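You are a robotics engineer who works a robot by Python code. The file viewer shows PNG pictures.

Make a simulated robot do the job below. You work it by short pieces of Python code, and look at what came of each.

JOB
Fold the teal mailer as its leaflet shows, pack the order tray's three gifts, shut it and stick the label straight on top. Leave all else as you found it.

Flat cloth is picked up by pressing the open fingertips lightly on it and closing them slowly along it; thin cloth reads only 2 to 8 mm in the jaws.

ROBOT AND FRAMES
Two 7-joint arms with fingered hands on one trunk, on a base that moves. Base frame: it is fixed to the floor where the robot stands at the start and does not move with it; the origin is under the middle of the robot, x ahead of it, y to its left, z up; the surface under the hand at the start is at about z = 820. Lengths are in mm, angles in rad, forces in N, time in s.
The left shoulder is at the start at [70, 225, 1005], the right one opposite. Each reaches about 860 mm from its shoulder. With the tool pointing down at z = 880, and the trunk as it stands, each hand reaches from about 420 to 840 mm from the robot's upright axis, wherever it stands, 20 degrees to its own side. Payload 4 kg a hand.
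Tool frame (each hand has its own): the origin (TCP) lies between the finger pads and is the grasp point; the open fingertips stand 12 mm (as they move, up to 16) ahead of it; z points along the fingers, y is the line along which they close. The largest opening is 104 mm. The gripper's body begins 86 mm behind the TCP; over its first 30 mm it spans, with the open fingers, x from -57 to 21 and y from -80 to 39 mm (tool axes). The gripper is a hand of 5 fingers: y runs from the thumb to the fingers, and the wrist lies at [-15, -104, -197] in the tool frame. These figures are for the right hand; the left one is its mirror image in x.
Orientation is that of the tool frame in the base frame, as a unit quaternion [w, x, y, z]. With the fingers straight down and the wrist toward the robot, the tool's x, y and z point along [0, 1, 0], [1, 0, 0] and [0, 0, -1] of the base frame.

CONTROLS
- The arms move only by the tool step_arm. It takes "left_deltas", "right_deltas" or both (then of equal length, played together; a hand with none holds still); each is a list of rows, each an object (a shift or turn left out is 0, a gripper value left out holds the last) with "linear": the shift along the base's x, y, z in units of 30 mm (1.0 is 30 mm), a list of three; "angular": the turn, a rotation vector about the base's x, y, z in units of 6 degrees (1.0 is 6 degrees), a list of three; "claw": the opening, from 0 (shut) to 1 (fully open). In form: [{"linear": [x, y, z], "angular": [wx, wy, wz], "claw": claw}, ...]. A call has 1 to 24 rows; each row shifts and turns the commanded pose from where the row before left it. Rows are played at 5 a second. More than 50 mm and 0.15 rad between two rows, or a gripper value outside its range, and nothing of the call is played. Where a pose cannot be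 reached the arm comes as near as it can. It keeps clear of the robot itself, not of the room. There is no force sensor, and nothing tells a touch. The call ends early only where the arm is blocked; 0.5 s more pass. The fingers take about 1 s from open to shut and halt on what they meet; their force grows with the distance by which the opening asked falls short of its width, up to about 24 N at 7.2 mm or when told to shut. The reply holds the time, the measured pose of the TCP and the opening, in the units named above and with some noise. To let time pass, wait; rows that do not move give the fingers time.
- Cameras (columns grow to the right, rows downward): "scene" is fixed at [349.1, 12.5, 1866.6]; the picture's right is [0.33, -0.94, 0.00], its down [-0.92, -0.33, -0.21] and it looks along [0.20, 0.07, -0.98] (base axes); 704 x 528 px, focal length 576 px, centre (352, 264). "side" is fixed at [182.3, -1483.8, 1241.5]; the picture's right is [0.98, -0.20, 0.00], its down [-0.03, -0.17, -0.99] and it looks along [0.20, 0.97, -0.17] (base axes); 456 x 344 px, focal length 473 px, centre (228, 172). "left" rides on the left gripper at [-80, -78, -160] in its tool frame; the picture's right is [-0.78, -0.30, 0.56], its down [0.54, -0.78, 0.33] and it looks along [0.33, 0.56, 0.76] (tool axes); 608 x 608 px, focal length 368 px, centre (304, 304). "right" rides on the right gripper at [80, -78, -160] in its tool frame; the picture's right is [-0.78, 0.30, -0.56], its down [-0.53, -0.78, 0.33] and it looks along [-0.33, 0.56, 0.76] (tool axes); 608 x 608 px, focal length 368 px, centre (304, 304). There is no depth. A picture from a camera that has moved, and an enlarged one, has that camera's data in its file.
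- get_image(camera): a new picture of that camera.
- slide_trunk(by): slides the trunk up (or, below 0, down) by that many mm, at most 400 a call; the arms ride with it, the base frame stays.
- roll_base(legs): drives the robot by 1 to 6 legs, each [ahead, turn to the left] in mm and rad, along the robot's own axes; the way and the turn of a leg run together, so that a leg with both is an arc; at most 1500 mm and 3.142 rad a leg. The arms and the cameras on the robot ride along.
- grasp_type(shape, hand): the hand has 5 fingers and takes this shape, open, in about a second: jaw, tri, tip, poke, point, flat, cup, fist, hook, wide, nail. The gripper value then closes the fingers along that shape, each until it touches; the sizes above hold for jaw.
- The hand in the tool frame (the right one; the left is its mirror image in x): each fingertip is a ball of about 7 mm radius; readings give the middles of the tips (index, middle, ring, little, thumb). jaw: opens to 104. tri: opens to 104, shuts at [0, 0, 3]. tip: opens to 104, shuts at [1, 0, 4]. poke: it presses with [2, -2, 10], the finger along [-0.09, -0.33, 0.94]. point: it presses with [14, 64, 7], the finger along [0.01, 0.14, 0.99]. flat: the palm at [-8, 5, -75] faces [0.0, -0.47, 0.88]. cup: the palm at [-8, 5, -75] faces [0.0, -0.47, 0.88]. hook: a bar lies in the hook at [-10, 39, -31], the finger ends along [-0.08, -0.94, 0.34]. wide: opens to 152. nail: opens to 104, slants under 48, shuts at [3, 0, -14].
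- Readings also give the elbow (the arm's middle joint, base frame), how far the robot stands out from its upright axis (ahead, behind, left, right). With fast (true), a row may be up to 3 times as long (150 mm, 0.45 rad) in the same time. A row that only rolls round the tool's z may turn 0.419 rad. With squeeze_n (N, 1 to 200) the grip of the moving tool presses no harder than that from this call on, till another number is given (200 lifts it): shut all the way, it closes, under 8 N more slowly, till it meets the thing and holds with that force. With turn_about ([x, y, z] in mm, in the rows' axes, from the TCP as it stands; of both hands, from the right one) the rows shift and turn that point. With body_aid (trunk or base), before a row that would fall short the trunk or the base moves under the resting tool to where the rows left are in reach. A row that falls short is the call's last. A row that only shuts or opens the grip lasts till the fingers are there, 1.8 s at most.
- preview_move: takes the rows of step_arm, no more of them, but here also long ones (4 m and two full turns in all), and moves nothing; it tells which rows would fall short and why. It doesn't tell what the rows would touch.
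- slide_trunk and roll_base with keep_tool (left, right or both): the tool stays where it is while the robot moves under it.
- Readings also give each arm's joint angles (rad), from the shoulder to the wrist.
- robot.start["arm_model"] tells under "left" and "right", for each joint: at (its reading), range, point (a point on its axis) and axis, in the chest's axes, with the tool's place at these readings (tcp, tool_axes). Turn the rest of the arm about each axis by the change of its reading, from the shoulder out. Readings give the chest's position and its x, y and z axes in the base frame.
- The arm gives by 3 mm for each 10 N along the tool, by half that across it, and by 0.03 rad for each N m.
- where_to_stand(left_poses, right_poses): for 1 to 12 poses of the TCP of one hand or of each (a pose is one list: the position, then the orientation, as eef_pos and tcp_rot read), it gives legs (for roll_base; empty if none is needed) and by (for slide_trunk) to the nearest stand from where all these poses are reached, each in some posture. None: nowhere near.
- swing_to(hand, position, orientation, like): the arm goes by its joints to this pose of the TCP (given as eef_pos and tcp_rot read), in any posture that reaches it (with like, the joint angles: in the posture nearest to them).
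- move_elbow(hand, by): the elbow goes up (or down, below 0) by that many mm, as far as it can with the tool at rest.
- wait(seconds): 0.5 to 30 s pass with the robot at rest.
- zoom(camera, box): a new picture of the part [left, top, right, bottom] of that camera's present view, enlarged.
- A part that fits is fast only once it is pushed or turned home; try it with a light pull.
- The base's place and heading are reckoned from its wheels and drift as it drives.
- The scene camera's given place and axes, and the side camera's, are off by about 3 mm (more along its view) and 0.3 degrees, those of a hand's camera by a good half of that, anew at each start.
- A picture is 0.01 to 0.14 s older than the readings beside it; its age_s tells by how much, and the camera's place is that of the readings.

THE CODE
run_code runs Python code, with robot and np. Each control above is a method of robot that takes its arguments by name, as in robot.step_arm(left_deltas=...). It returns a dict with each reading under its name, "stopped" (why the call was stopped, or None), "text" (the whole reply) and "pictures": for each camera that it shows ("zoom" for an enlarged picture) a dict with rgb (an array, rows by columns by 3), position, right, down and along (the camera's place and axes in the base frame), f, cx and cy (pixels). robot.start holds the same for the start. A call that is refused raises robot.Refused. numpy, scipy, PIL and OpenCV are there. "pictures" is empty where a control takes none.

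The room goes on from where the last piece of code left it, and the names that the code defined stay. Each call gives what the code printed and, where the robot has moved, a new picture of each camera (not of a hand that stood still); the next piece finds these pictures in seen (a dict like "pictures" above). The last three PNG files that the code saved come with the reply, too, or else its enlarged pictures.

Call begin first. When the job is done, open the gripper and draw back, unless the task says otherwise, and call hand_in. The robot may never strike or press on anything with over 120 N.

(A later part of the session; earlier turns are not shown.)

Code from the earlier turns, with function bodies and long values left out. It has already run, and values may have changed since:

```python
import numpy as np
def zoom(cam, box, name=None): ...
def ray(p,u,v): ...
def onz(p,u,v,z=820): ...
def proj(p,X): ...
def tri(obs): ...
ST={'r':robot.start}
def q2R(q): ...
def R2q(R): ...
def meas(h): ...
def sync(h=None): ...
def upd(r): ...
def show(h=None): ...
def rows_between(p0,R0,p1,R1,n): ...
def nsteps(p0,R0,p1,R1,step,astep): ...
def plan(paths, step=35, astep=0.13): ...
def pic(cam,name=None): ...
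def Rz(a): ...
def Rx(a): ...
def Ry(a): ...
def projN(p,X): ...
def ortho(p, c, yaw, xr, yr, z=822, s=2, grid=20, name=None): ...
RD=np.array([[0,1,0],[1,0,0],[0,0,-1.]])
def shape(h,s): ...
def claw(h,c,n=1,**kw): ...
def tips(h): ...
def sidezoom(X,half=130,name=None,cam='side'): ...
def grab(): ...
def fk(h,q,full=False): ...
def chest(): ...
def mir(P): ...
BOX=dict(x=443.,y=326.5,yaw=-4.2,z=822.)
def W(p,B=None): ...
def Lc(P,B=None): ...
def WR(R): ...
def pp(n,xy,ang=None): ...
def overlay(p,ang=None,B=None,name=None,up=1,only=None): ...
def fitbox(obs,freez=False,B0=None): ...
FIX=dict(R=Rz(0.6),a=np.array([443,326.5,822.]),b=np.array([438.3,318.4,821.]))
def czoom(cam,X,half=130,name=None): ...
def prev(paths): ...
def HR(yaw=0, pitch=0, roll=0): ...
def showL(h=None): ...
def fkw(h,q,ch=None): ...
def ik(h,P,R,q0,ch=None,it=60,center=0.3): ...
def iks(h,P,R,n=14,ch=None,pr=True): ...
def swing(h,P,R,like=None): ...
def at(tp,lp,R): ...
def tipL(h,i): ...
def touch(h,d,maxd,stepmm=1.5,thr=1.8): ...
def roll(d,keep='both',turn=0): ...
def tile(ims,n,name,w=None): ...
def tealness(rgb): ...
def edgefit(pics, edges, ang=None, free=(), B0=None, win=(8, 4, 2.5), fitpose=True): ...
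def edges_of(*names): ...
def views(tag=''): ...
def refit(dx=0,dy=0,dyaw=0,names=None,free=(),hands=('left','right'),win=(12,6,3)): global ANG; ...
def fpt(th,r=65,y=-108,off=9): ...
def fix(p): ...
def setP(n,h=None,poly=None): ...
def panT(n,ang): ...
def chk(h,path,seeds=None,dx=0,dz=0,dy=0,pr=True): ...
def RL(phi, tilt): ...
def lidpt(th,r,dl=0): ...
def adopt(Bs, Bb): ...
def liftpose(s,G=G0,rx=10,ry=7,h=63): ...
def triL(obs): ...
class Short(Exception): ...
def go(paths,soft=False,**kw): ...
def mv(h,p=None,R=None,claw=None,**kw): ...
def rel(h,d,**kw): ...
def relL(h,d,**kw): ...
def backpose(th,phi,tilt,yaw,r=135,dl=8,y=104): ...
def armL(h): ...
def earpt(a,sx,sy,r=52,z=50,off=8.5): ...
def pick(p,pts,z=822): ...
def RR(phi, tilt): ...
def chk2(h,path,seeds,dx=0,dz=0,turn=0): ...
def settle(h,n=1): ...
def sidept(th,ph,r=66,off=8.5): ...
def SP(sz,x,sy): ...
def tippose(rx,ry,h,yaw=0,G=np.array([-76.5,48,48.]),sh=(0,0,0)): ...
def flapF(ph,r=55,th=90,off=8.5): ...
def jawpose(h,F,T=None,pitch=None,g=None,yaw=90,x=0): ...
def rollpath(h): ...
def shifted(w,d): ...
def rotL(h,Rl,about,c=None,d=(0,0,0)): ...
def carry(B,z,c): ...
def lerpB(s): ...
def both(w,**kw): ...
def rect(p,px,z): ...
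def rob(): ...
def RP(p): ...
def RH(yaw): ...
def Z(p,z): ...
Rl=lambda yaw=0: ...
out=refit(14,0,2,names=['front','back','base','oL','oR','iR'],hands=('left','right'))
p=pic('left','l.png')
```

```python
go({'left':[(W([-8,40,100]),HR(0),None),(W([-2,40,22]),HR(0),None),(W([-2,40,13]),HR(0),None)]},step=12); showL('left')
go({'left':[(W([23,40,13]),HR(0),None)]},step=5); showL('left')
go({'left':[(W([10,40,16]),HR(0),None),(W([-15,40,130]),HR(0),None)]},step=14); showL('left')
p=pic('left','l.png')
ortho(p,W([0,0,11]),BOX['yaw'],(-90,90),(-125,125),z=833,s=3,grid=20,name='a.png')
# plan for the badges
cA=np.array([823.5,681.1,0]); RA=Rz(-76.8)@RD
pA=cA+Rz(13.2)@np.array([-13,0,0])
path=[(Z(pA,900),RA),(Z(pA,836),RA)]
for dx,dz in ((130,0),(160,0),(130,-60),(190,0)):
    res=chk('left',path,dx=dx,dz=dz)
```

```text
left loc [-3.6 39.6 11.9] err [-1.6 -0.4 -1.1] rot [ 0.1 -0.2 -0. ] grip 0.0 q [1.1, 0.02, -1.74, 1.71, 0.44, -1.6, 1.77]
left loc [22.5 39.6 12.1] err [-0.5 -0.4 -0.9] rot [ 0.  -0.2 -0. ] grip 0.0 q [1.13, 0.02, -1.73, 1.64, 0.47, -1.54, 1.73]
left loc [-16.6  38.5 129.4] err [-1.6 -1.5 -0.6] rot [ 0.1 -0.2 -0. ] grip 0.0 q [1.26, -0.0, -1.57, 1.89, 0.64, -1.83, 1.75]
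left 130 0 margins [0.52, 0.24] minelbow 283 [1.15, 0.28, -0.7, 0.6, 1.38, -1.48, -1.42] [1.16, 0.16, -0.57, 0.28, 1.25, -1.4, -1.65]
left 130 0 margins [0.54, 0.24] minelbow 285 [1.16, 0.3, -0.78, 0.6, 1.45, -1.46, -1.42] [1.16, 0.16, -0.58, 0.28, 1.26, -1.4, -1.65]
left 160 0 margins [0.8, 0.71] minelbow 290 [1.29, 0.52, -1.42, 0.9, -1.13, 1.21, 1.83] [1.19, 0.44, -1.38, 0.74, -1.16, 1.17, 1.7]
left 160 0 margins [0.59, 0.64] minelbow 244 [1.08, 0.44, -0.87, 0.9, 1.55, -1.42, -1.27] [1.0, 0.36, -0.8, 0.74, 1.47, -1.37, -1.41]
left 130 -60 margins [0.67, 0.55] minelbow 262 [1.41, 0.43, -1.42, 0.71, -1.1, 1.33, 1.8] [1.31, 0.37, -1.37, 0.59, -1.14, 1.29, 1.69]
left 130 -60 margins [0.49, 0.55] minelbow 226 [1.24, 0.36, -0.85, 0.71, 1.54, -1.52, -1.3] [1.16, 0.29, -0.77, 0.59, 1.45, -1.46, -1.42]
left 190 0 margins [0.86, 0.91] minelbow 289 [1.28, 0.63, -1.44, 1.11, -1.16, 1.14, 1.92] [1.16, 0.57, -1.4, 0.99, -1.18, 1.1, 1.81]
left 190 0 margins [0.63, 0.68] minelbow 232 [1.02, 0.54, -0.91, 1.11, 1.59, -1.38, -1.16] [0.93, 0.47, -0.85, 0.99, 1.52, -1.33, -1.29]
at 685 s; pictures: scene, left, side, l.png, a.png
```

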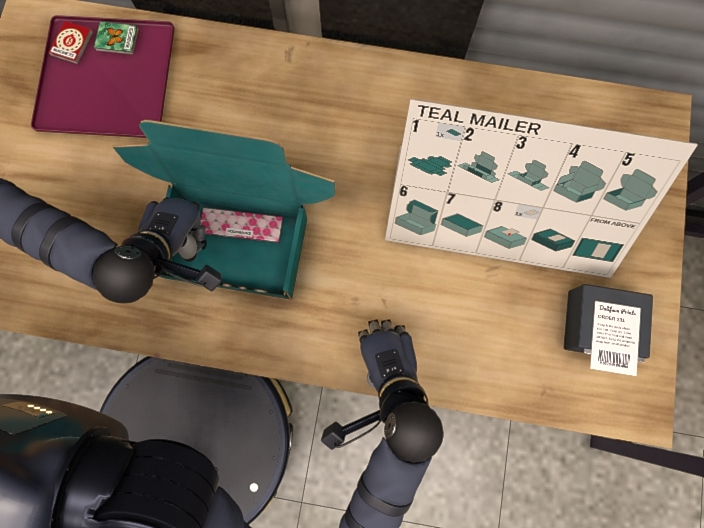

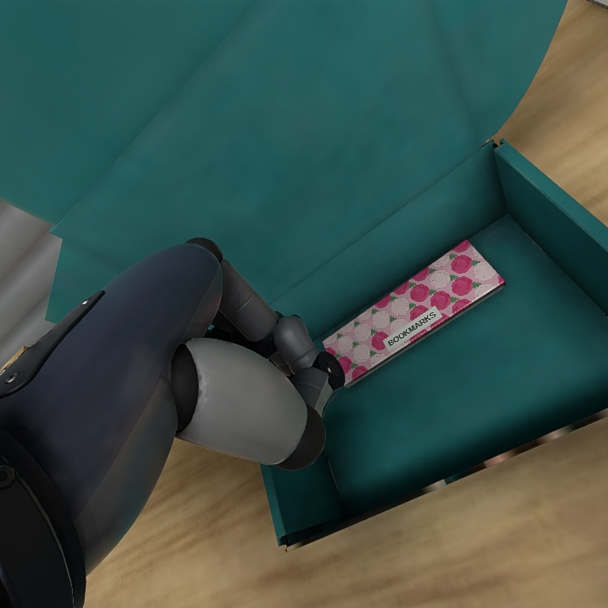

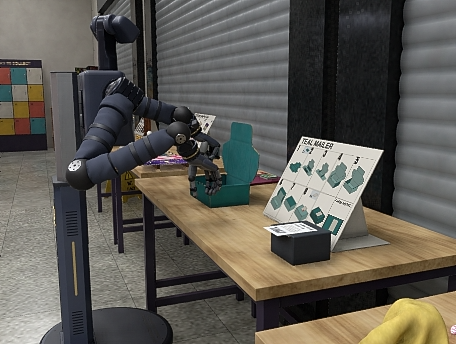

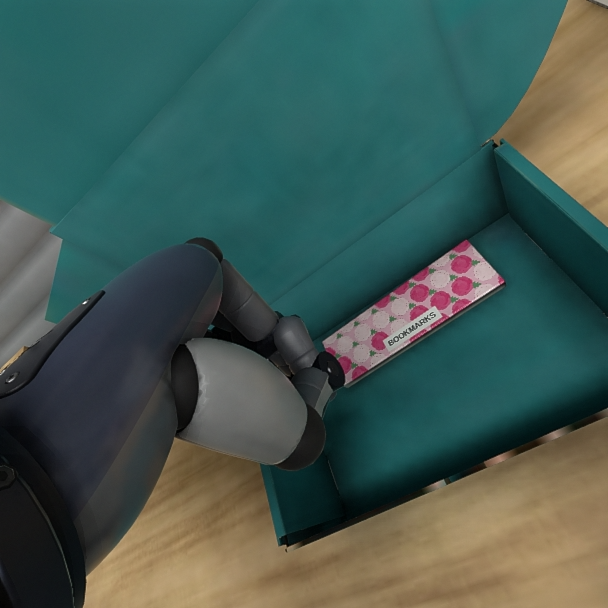

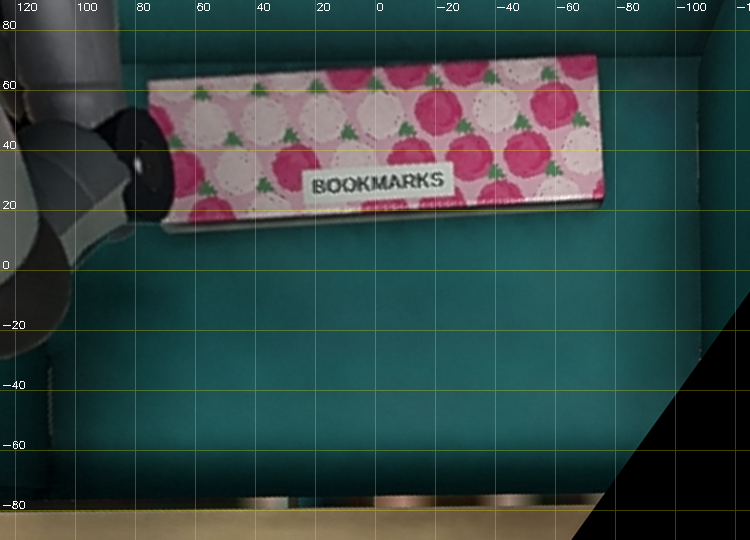

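```python
pa={'left':[(W([-15,200,130]),HR(-20),None),(W([40,380,120]),HR(-50),None),(W([150,400,110]),HR(-70),None)]}
go(pa,step=25); showL('left')
shape('left','jaw'); upd(robot.wait(seconds=0.6))
go({'right':[(RP([200,-480,925]),RH(15),0.4)]},step=20); showL('right')
r=robot.roll_base(legs=[[175,0]]); upd(r); sync('left'); sync('right'); print(r['stopped'], r['robot x, y, heading'])
showL('left'); show('left')
```

```text
left loc [147.  398.4 108.8] err [-3.  -1.6 -1.2] rot [-0.2 -0.2 -0.2] grip 0.0 q [1.37, 0.92, -1.56, 1.4, 2.0, -0.96, -0.96]
left jaw [[-4.8, 56.7, 3.3], [11.3, 52.3, 5.6], [26.7, 55.2, 1.6], [42.9, 47.2, -14.9], [-1.4, -55.9, 1.8]] 91.3
right loc [-224.1 -333.4  105.6] err [-1.7 -0.5  2.6] rot [-0.   0.2 -0.1] grip 40.6 q [-0.78, 0.39, 1.22, 2.24, 1.41, -1.51, -0.69]
None [225.5, 395.3, 0.183]
left loc [318.6 403.1 109.3] err [0. 0. 0.] rot [0. 0. 0.] grip 96.2 q [1.37, 0.92, -1.56, 1.4, 2.0, -0.96, -0.95]
left pos [754.  741.8 931.3] err [0. 0. 0.] roterr(deg) [0. 0. 0.] grip 96.2 jaw t 695.3
at 695 s; pictures: scene, right, left, side
```

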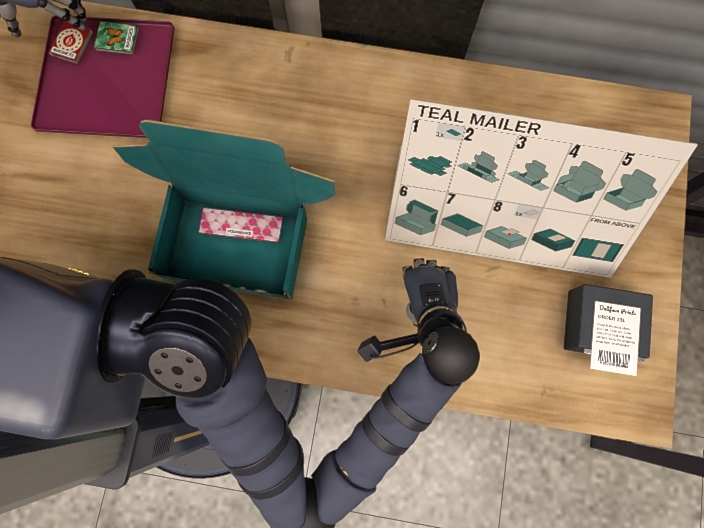

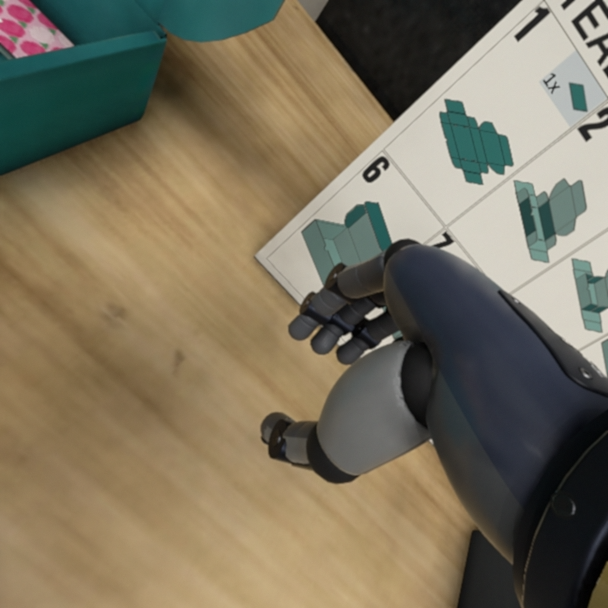

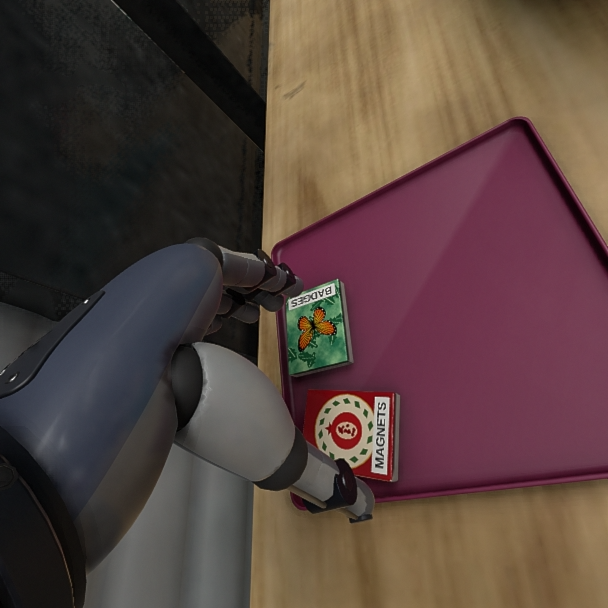

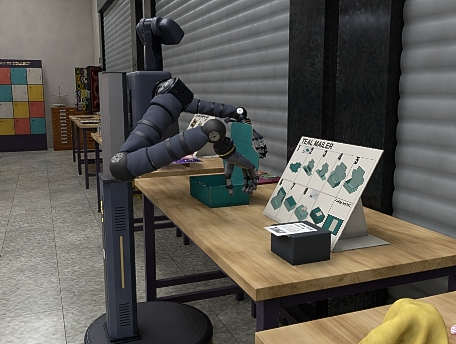

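```python
p=pic('left','l4.png'); L4=p
ortho(p,Z(cA,835),13.2,(-70,70),(-70,130),z=835,s=4,grid=10,name='a.png')
RA2=Rz(-76.8)@Ry(-1.3)@RD
pA=cA+Rz(13.2)@np.array([-14,-4,0])
go({'left':[(Z(pA,900),RA2,.86),(Z(pA,862),RA2,.86)]},step=15); show('left'); showL('left')
upd(robot.wait(seconds=0.5))
p=pic('left','l5.png'); L5=p
ortho(p,Z(cA,835),13.2,(-70,70),(-70,130),z=835,s=4,grid=10,name='b.png')
def tipW(h,i):
    P,R=meas(h)[:2]; return P+R@np.array(tips(h)[i])
for i in range(5): print(np.round(Rz(-13.2)@(tipW('left',i)-cA),1))
```

```text
left pos [809.5 673.1 862.1] err [-1.3 -0.9  0.1] roterr(deg) [ 0.3 -0.   0.2] grip 90.7 jaw t 700.5
left loc [362.  326.2  40.1] err [-1.4 -0.7  0.1] rot [ 0.3 -0.   0.2] grip 90.7 q [1.25, 0.54, -1.5, 0.93, 2.07, -1.1, -1.36]
[-21.6 -56.4 859.3]
[ -4.2 -57.2 859.8]
[ 11.7 -56.5 863.6]
[ 27.7 -56.7 879.8]
[-15.9  48.8 859.5]
at 701 s; pictures: scene, left, side, a.png, l5.png, b.png
```

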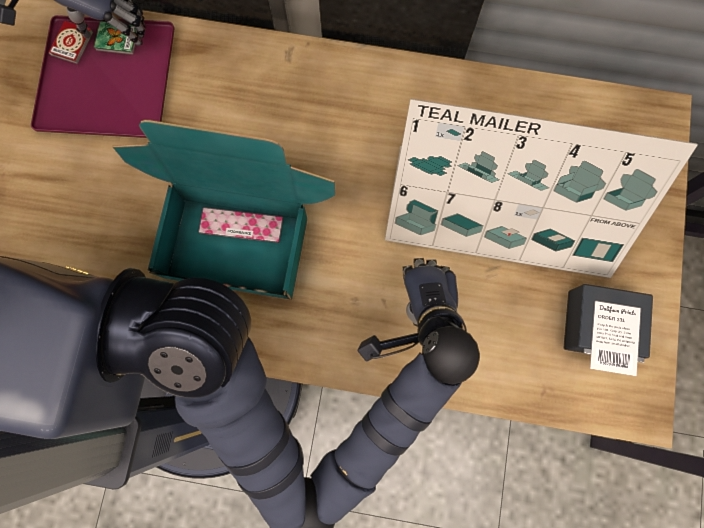

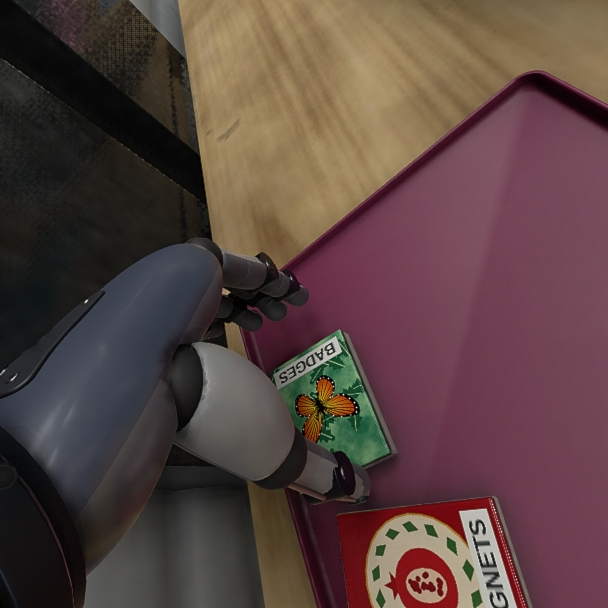

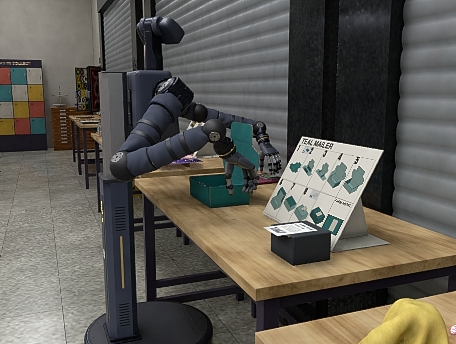

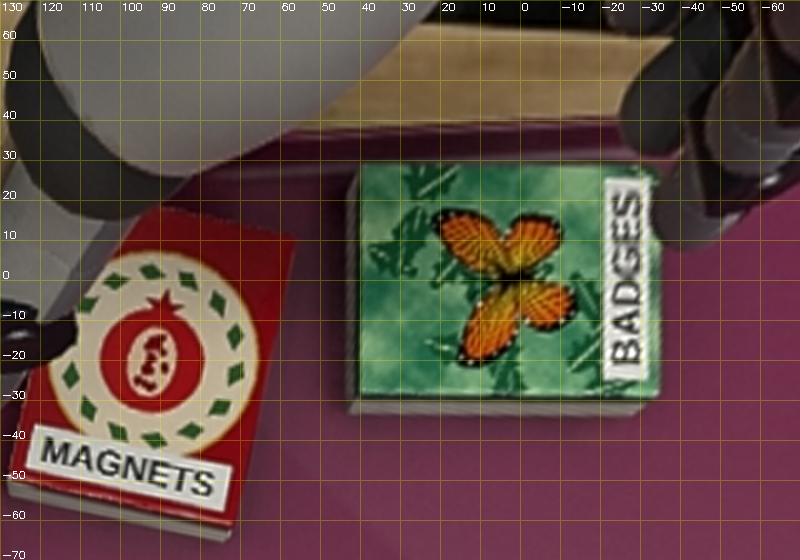

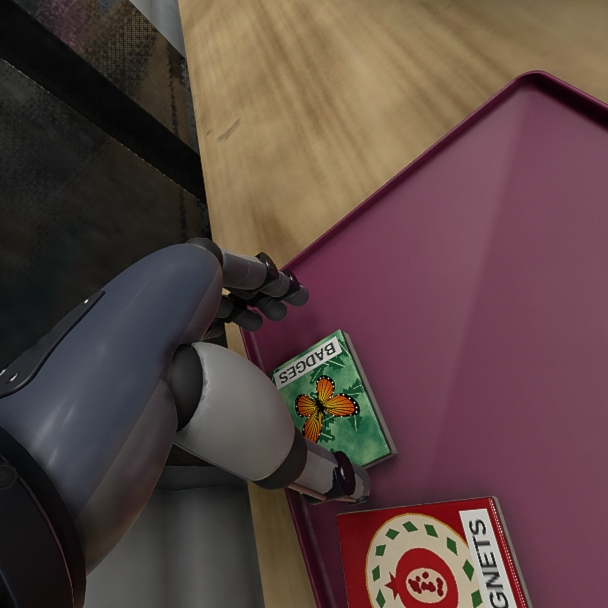

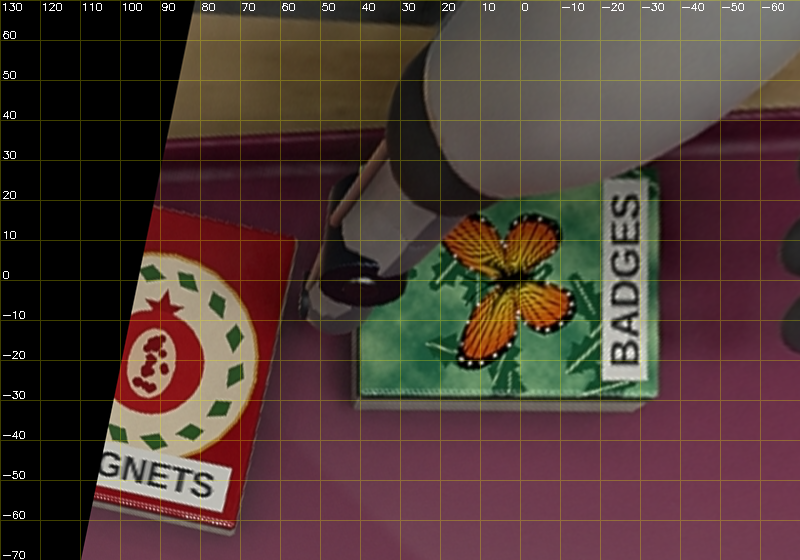

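```python
pA=pA+Rz(13.2)@np.array([0.5,2.2,0])
go({'left':[(Z(pA,850),RA2,.86)]},step=6)
for z in (845,841,838,836,834.5,833):
    go({'left':[(Z(pA,z),RA2,.86)]},step=3)
    m=meas('left')[0]; print(z,np.round(m-Z(pA,z),1), ST['r']['left_grip_width'], np.round(Rz(-13.2)@(tipW('left',4)-cA),1), np.round(Rz(-13.2)@(tipW('left',0)-cA),1))
    if m[2]-z>2.0: break
```

```text
845 [-0.4 -0.7 -0.6] 90.7 [-14.4  51.2 841.4] [-20.1 -54.  841.2]
841 [-0.2  1.3 -0.4] 90.7 [-13.8  53.1 837.6] [-19.4 -52.1 837.4]
838 [ 1.7 -0.7 -1.3] 90.7 [-12.4  50.7 833.7] [-18.  -54.4 833.5]
836 [ 1.4 -0.2 -1.2] 90.7 [-12.6  51.3 831.8] [-18.2 -53.9 831.6]
834.5 [-0.1  0.6  0.1] 90.6 [-13.8  52.4 831.6] [-19.5 -52.8 831.4]
833 [0.1 0.5 1.4] 89.8 [-13.8  52.2 831.4] [-19.2 -52.9 831.2]
at 706 s; pictures: scene, left, side
```

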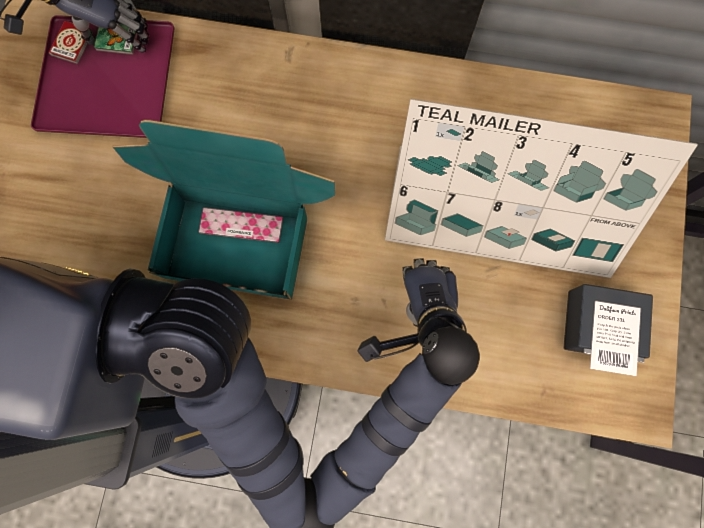

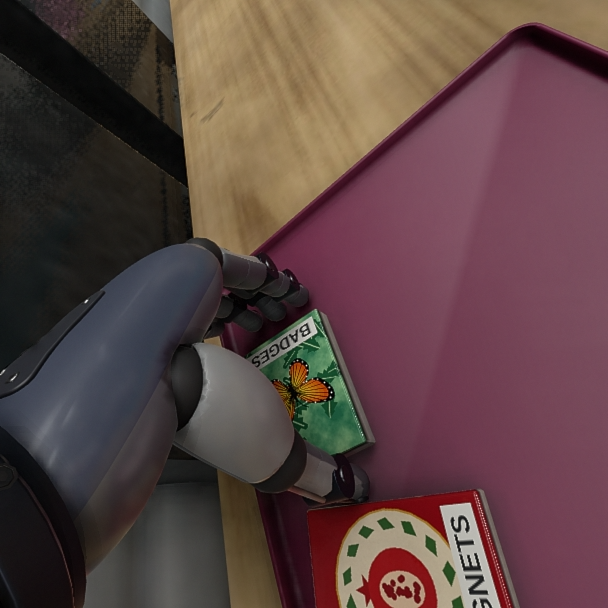

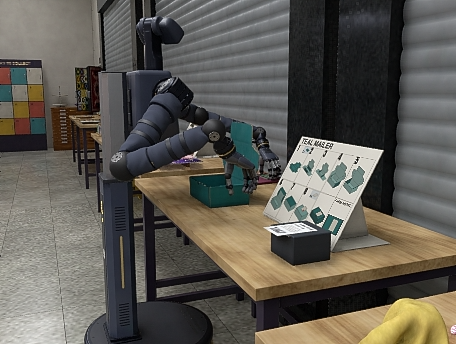

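```python
go({'left':[(Z(pA,835.5),RA2,.86)]},step=3)
claw('left',0,squeeze_n=8); show('left'); print(np.round(tips('left'),1))
go({'left':[(Z(pA+Rz(13.2)@np.array([-3,0,0]),845),RA2,0),(Z(pA+Rz(13.2)@np.array([-10,0,0]),875),RA2,0)]},step=6); show('left')
p=pic('left','l.png')
zz=meas('left')[0][2]
ortho(p,Z(meas('left')[0],zz),13.2,(-70,70),(-70,130),z=zz,s=4,grid=10,name='b.png')
czoom('side',Z(cA,860),100,'a.png')
```

```text
left pos [810.9 677.1 834.9] err [ 0.1  0.8 -0.6] roterr(deg) [ 0.4 -0.1  0.1] grip 73.0 jaw t 706.7
[[ -6.2  44.    3.7]
 [ 11.7  44.8   3.7]
 [ 27.1  43.4  -0.2]
 [ 43.   47.9 -14.9]
 [  0.  -47.1   1.6]]
left pos [801.4 674.9 872.5] err [ 0.4  0.9 -2.5] roterr(deg) [ 0.2 -0.1  0.2] grip 70.1 jaw t 708.8
at 709 s; pictures: scene, left, side, l.png, b.png, a.png
```

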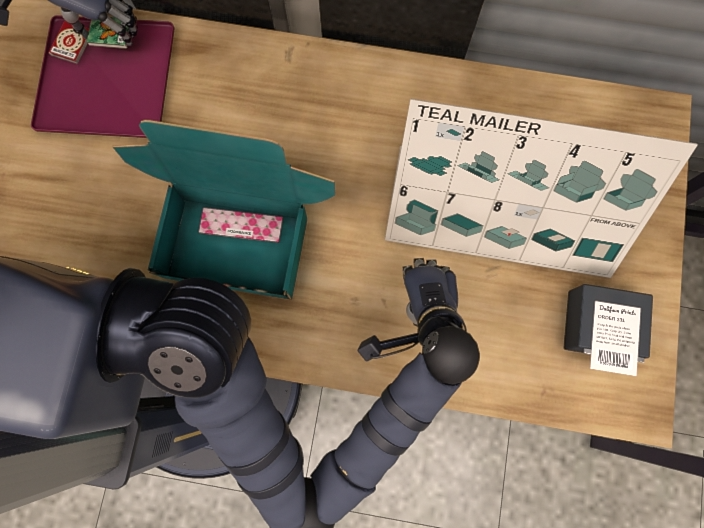

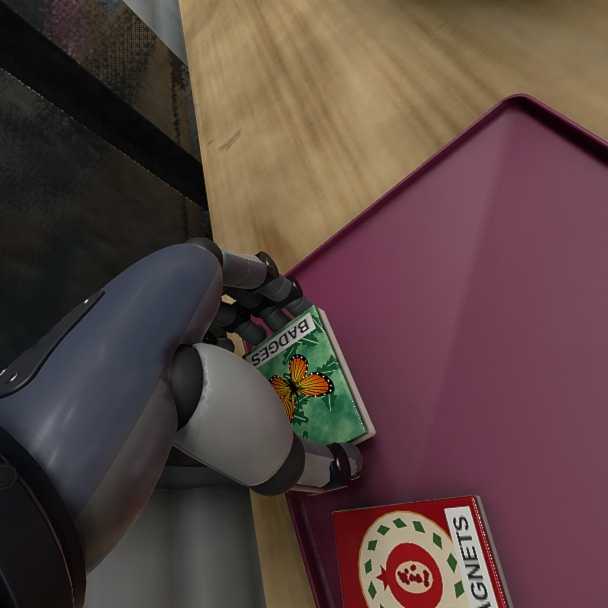

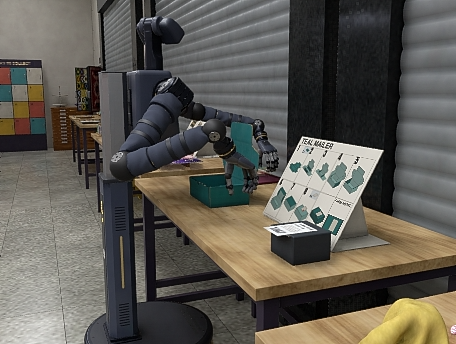

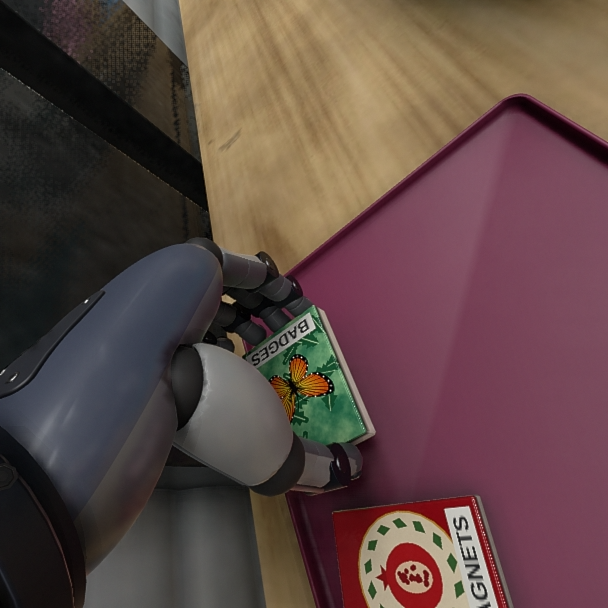

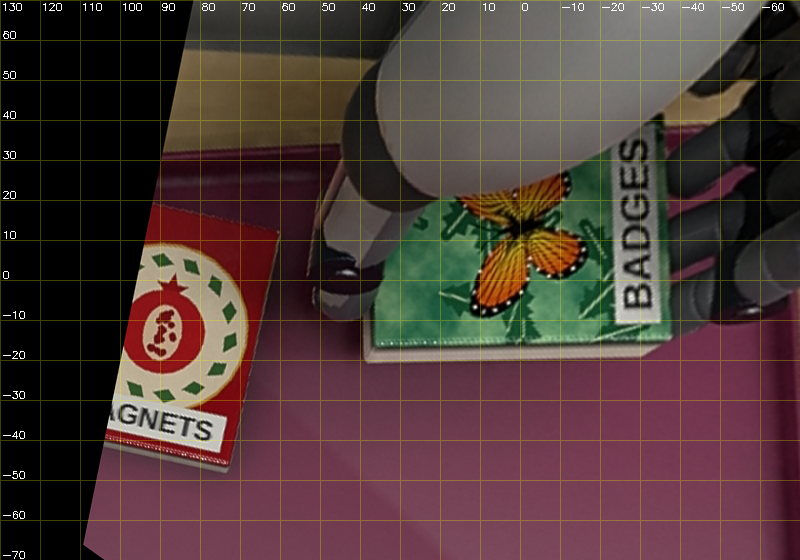

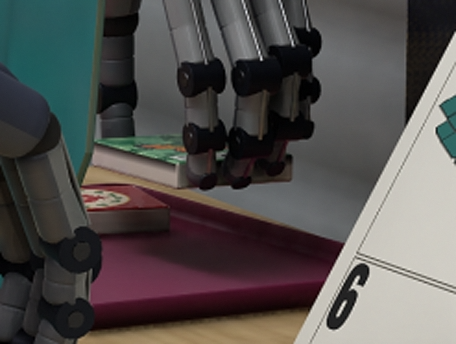

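```python
go({'left':[(Z(pA+Rz(13.2)@np.array([-30,0,0]),940),RA2,0)]},step=15)
r=robot.roll_base(legs=[[-170,0]]); upd(r); sync('left'); sync('right'); print(r['stopped'], r['robot x, y, heading'])
pa={'left':[(W([-20,310,120]),Rl(-90),0),(W([-34,200,120]),Rl(-90),0),(W([-34,44,120]),Rl(-90),0)]}
_=prev({'left':pa['left']+[(W([-34,44,12]),Rl(-90),0)]})
go(pa,step=18); showL('left')
out=refit(0,0,0,names=['front','back','base','oL','oR','iR'],hands=('left','right'))
```

```text
None [60.8, 369.9, 0.176]
every row is in reach
left fingertips at the last pose, as now bent (base frame): [[467.0, 288.0, 830.0], [484.0, 291.0, 830.0], [500.0, 294.0, 834.0], [515.0, 301.0, 846.0], [459.0, 373.0, 829.0]]
left loc [-33.3  43.8 118.1] err [ 0.7 -0.2 -1.9] rot [ 0.2  0.2 -0.2] grip 70.0 q [1.4, 0.31, -1.66, 1.85, 1.4, -0.82, -0.04]
n 166 rms 1.21 {'x': 499.1, 'y': 288.77, 'yaw': 9.62, 'z': 822.0} {}
n 201 rms 1.16 {'x': 501.6, 'y': 291.52, 'yaw': 10.45, 'z': 822.0} {}
at 718 s; pictures: scene, right, left, side, 765_zoom.png
```

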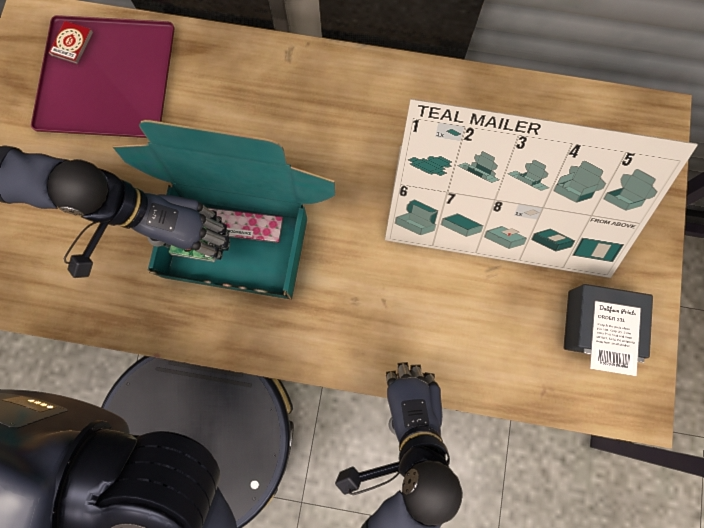

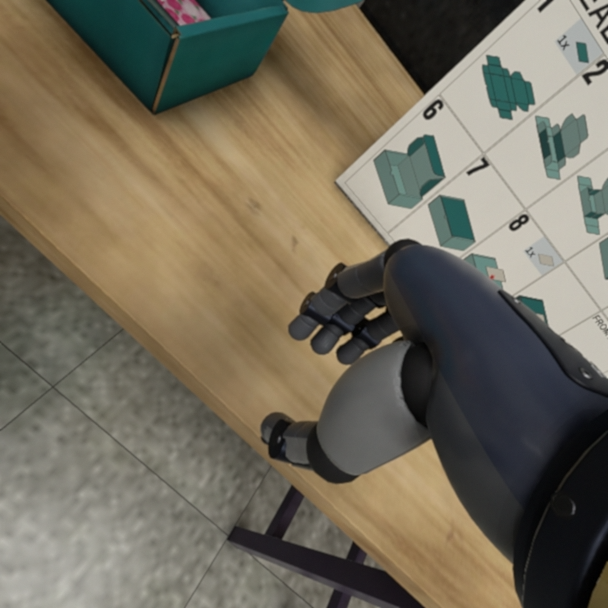

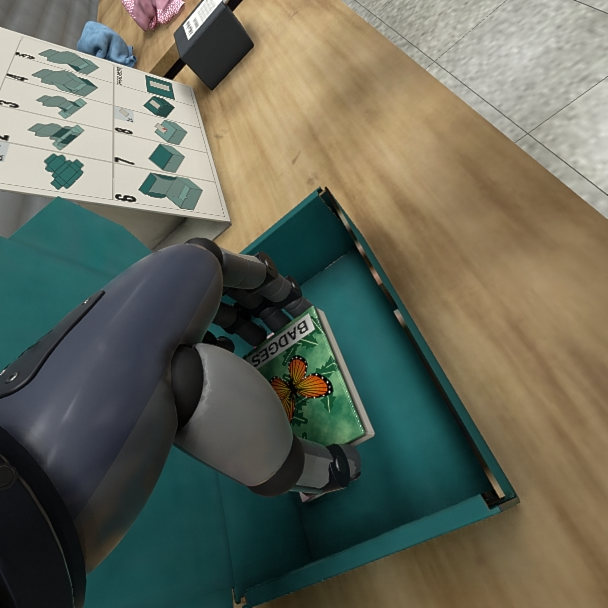

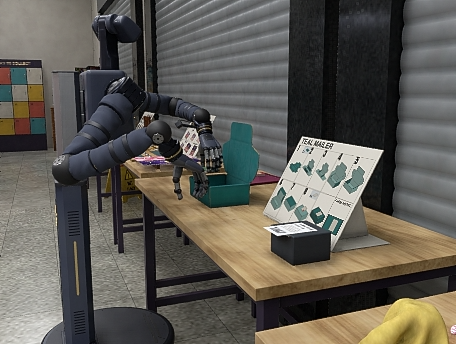

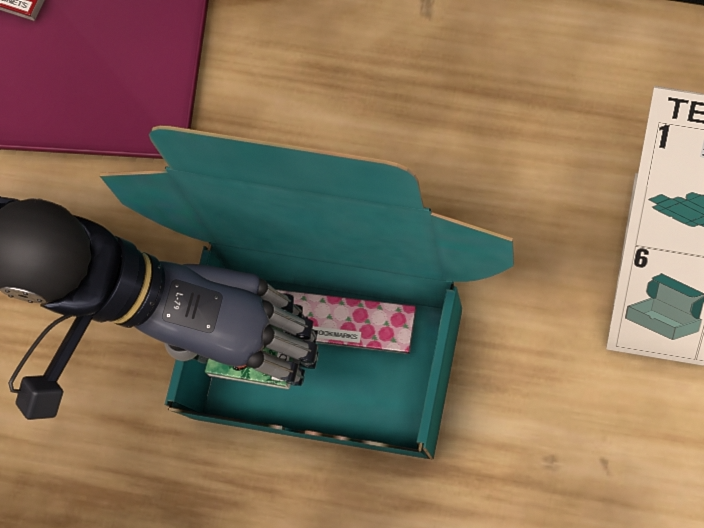

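```python
p=pic('left','l.png')
overlay(p,None,out[1],'a.png',2,['base','front','back','iR','iL','oL','sL','sR'])
ortho(p,W([0,0,76]),BOX['yaw'],(-100,100),(-140,140),z=898,s=3,grid=10,name='b.png')
```

```text
at 718 s; pictures: l.png, a.png, b.png
```

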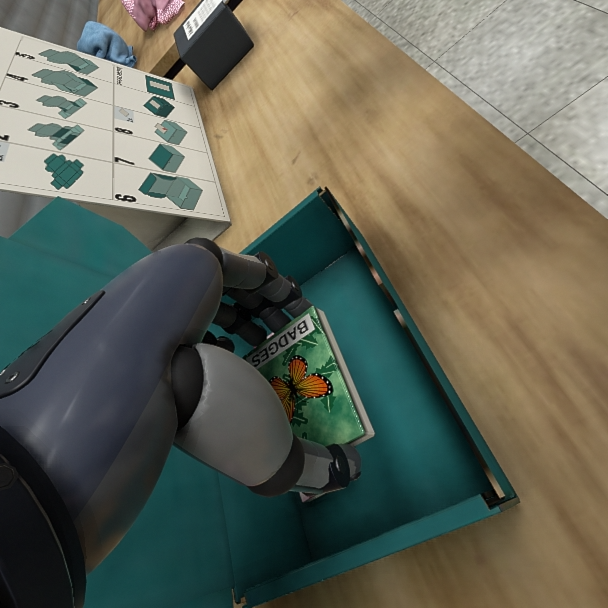

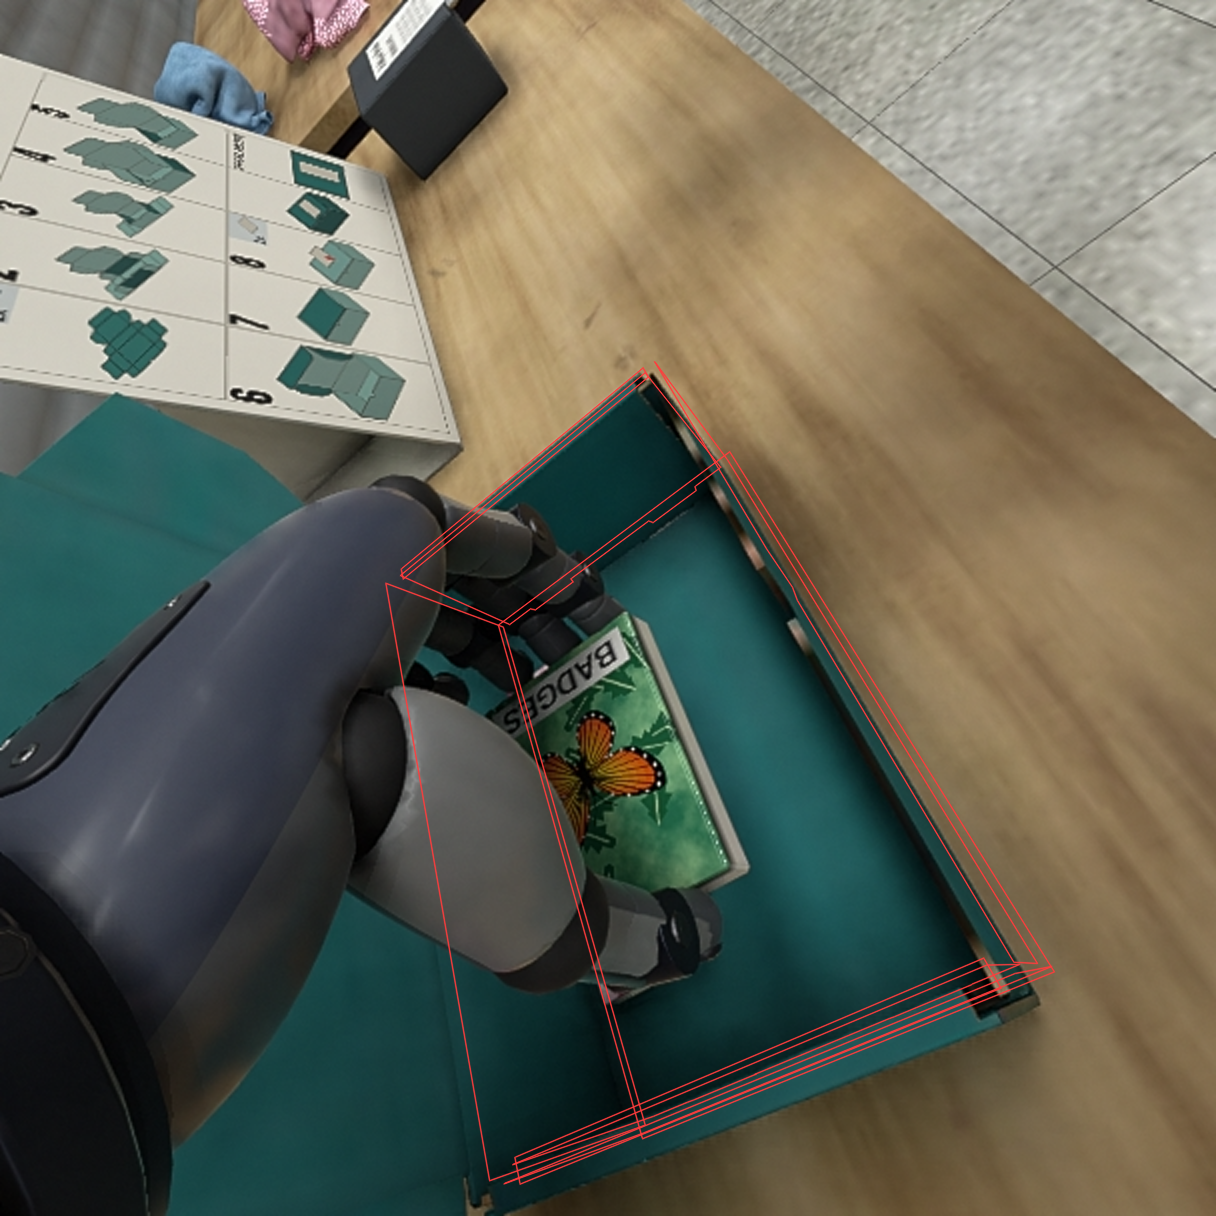

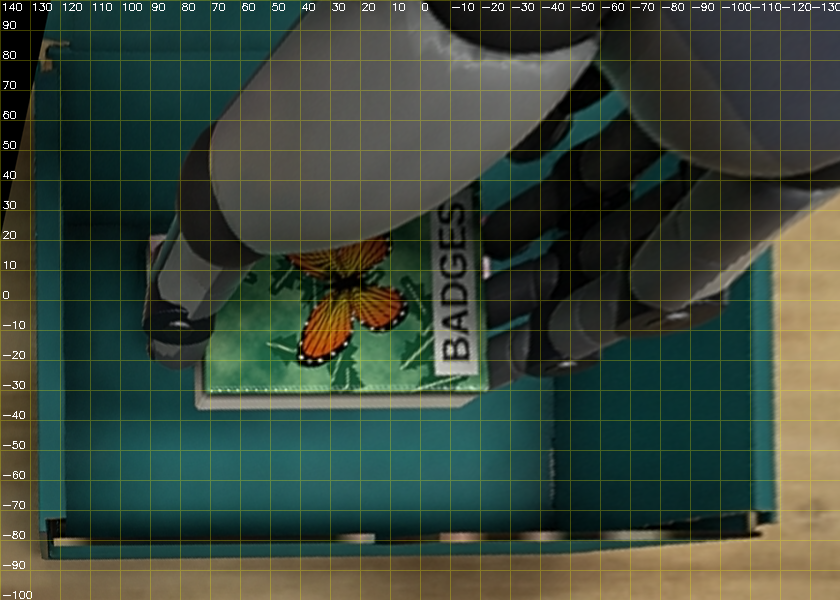

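```python
c=W([2,4.5,0]); Bn={'x':float(c[0]),'y':float(c[1]),'yaw':10.0,'z':822.0}
adopt(out[0],Bn); print(BOX,FIX['b']-FIX['a'])
go({'left':[(W([-34,42,95]),Rl(-90),0),(W([-34,42,20]),Rl(-90),0)]},step=10); showL('left')
for z in (15,13,11.5):
    go({'left':[(W([-34,42,z]),Rl(-90),0)]},step=3); showL('left')
    if Lc(meas('left')[0])[2]-z>1.8: break
claw('left',0.8); showL('left')
go({'left':[(W([-34,42,40]),Rl(-90),0.8),(W([-34,42,125]),Rl(-90),0.8)]},step=12); showL('left')
p=pic('left','l.png')
ortho(p,W([0,0,11]),BOX['yaw'],(-90,90),(-125,125),z=833,s=3,grid=20,name='a.png')
```

```text
{'x': 507.5043619956275, 'y': 296.430106533282, 'yaw': 10.0, 'z': 822.0} [-6.4 -5.2  0. ]
left loc [-32.6  43.2  18.8] err [ 1.4  1.2 -1.2] rot [ 0.2  0.4 -0.1] grip 70.0 q [1.23, 0.29, -1.77, 1.72, 1.27, -0.68, -0.11]
left loc [-33.3  44.1  13.8] err [ 0.7  2.1 -1.2] rot [ 0.2  0.4 -0.1] grip 70.0 q [1.22, 0.29, -1.77, 1.71, 1.26, -0.68, -0.12]
left loc [-33.   43.   13.3] err [1.  1.  0.3] rot [ 0.2  0.4 -0.1] grip 70.0 q [1.22, 0.29, -1.77, 1.71, 1.26, -0.68, -0.12]
left loc [-32.1  42.9  12.9] err [1.9 0.9 1.4] rot [ 0.5  0.4 -0.2] grip 69.4 q [1.22, 0.28, -1.77, 1.7, 1.26, -0.68, -0.12]
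left loc [-31.5  42.3  14.2] err [2.5 0.3 2.7] rot [ 0.4  0.1 -0.2] grip 85.2 q [1.22, 0.28, -1.77, 1.7, 1.26, -0.67, -0.12]
left loc [-33.9  42.2 123.3] err [ 0.1  0.2 -1.7] rot [ 0.2  0.2 -0.2] grip 84.6 q [1.4, 0.32, -1.65, 1.86, 1.4, -0.83, -0.03]
at 727 s; pictures: scene, left, side, l.png, a.png
```

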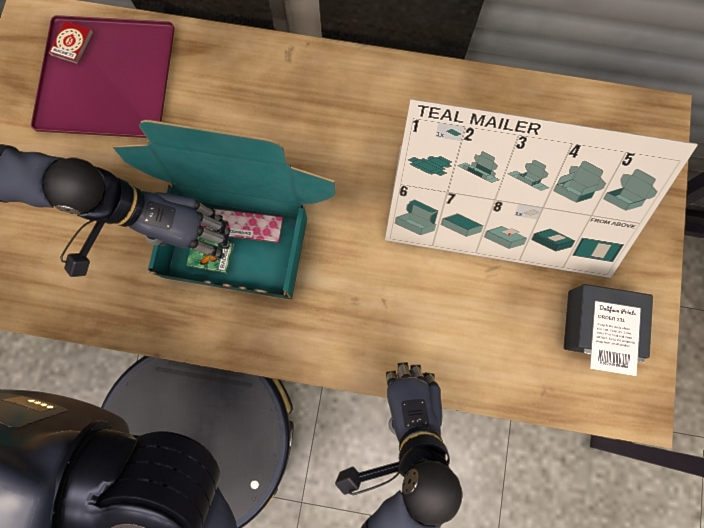

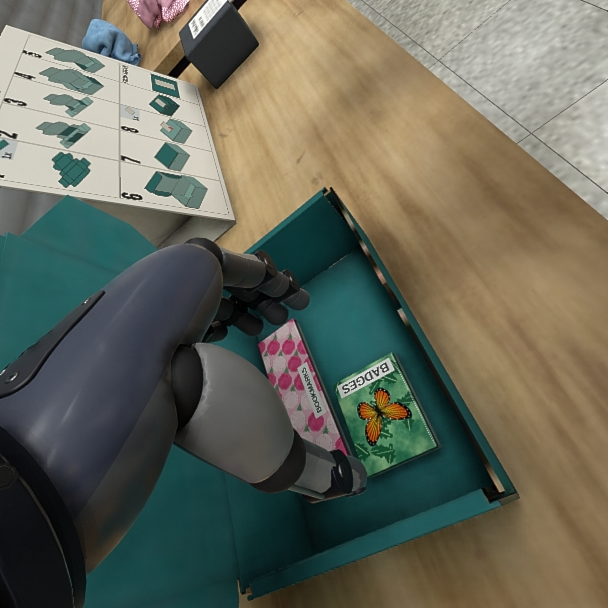

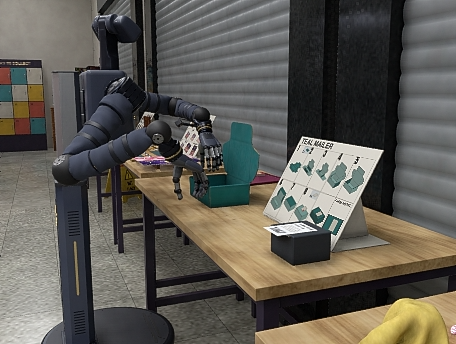

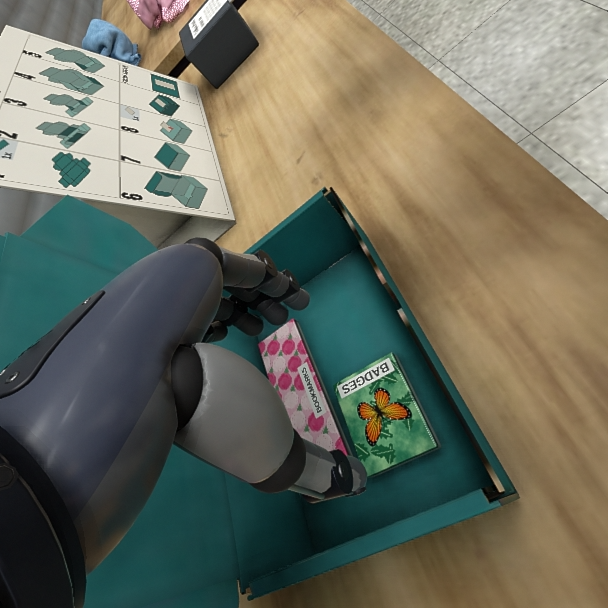

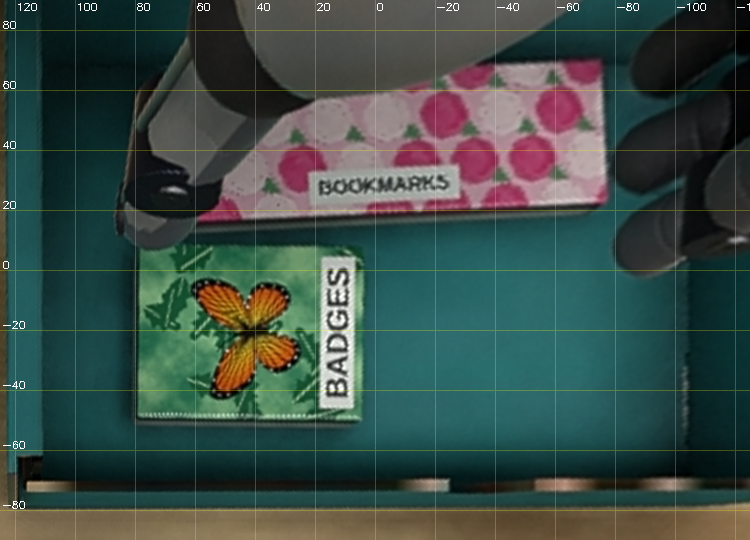

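```python
pa={'left':[(W([-34,200,125]),Rl(-90),.8),(W([-10,360,120]),Rl(-80),.8),(W([100,440,100]),Rl(-70),.8)]}
go(pa,step=25); showL('left')
r=robot.roll_base(legs=[[165,0]]); upd(r); sync('left'); sync('right'); print(r['stopped'], r['robot x, y, heading'])
cM=np.array([782,767,0.])
go({'left':[(Z(cM+[-25,35,0],900),Rz(-80)@RD,.86)]},step=20); show('left')
upd(robot.wait(seconds=0.5))
p=pic('left','l6.png'); L6=p
ortho(p,Z(cM,835),1.8,(-70,70),(-80,80),z=835,s=5,grid=10,name='b.png')
```

```text
left loc [102.  439.1  96.7] err [ 2.  -0.9 -3.3] rot [-0.2  0.4 -0.1] grip 84.6 q [1.31, 1.12, -1.54, 1.56, 2.03, -0.94, -1.01]
None [223.6, 398.3, 0.178]
left pos [758.4 802.5 899.5] err [ 1.4  0.5 -0.5] roterr(deg) [-0.1 -0.  -0.1] grip 90.2 jaw t 734.7
at 735 s; pictures: scene, right, left, side, l6.png, b.png
```

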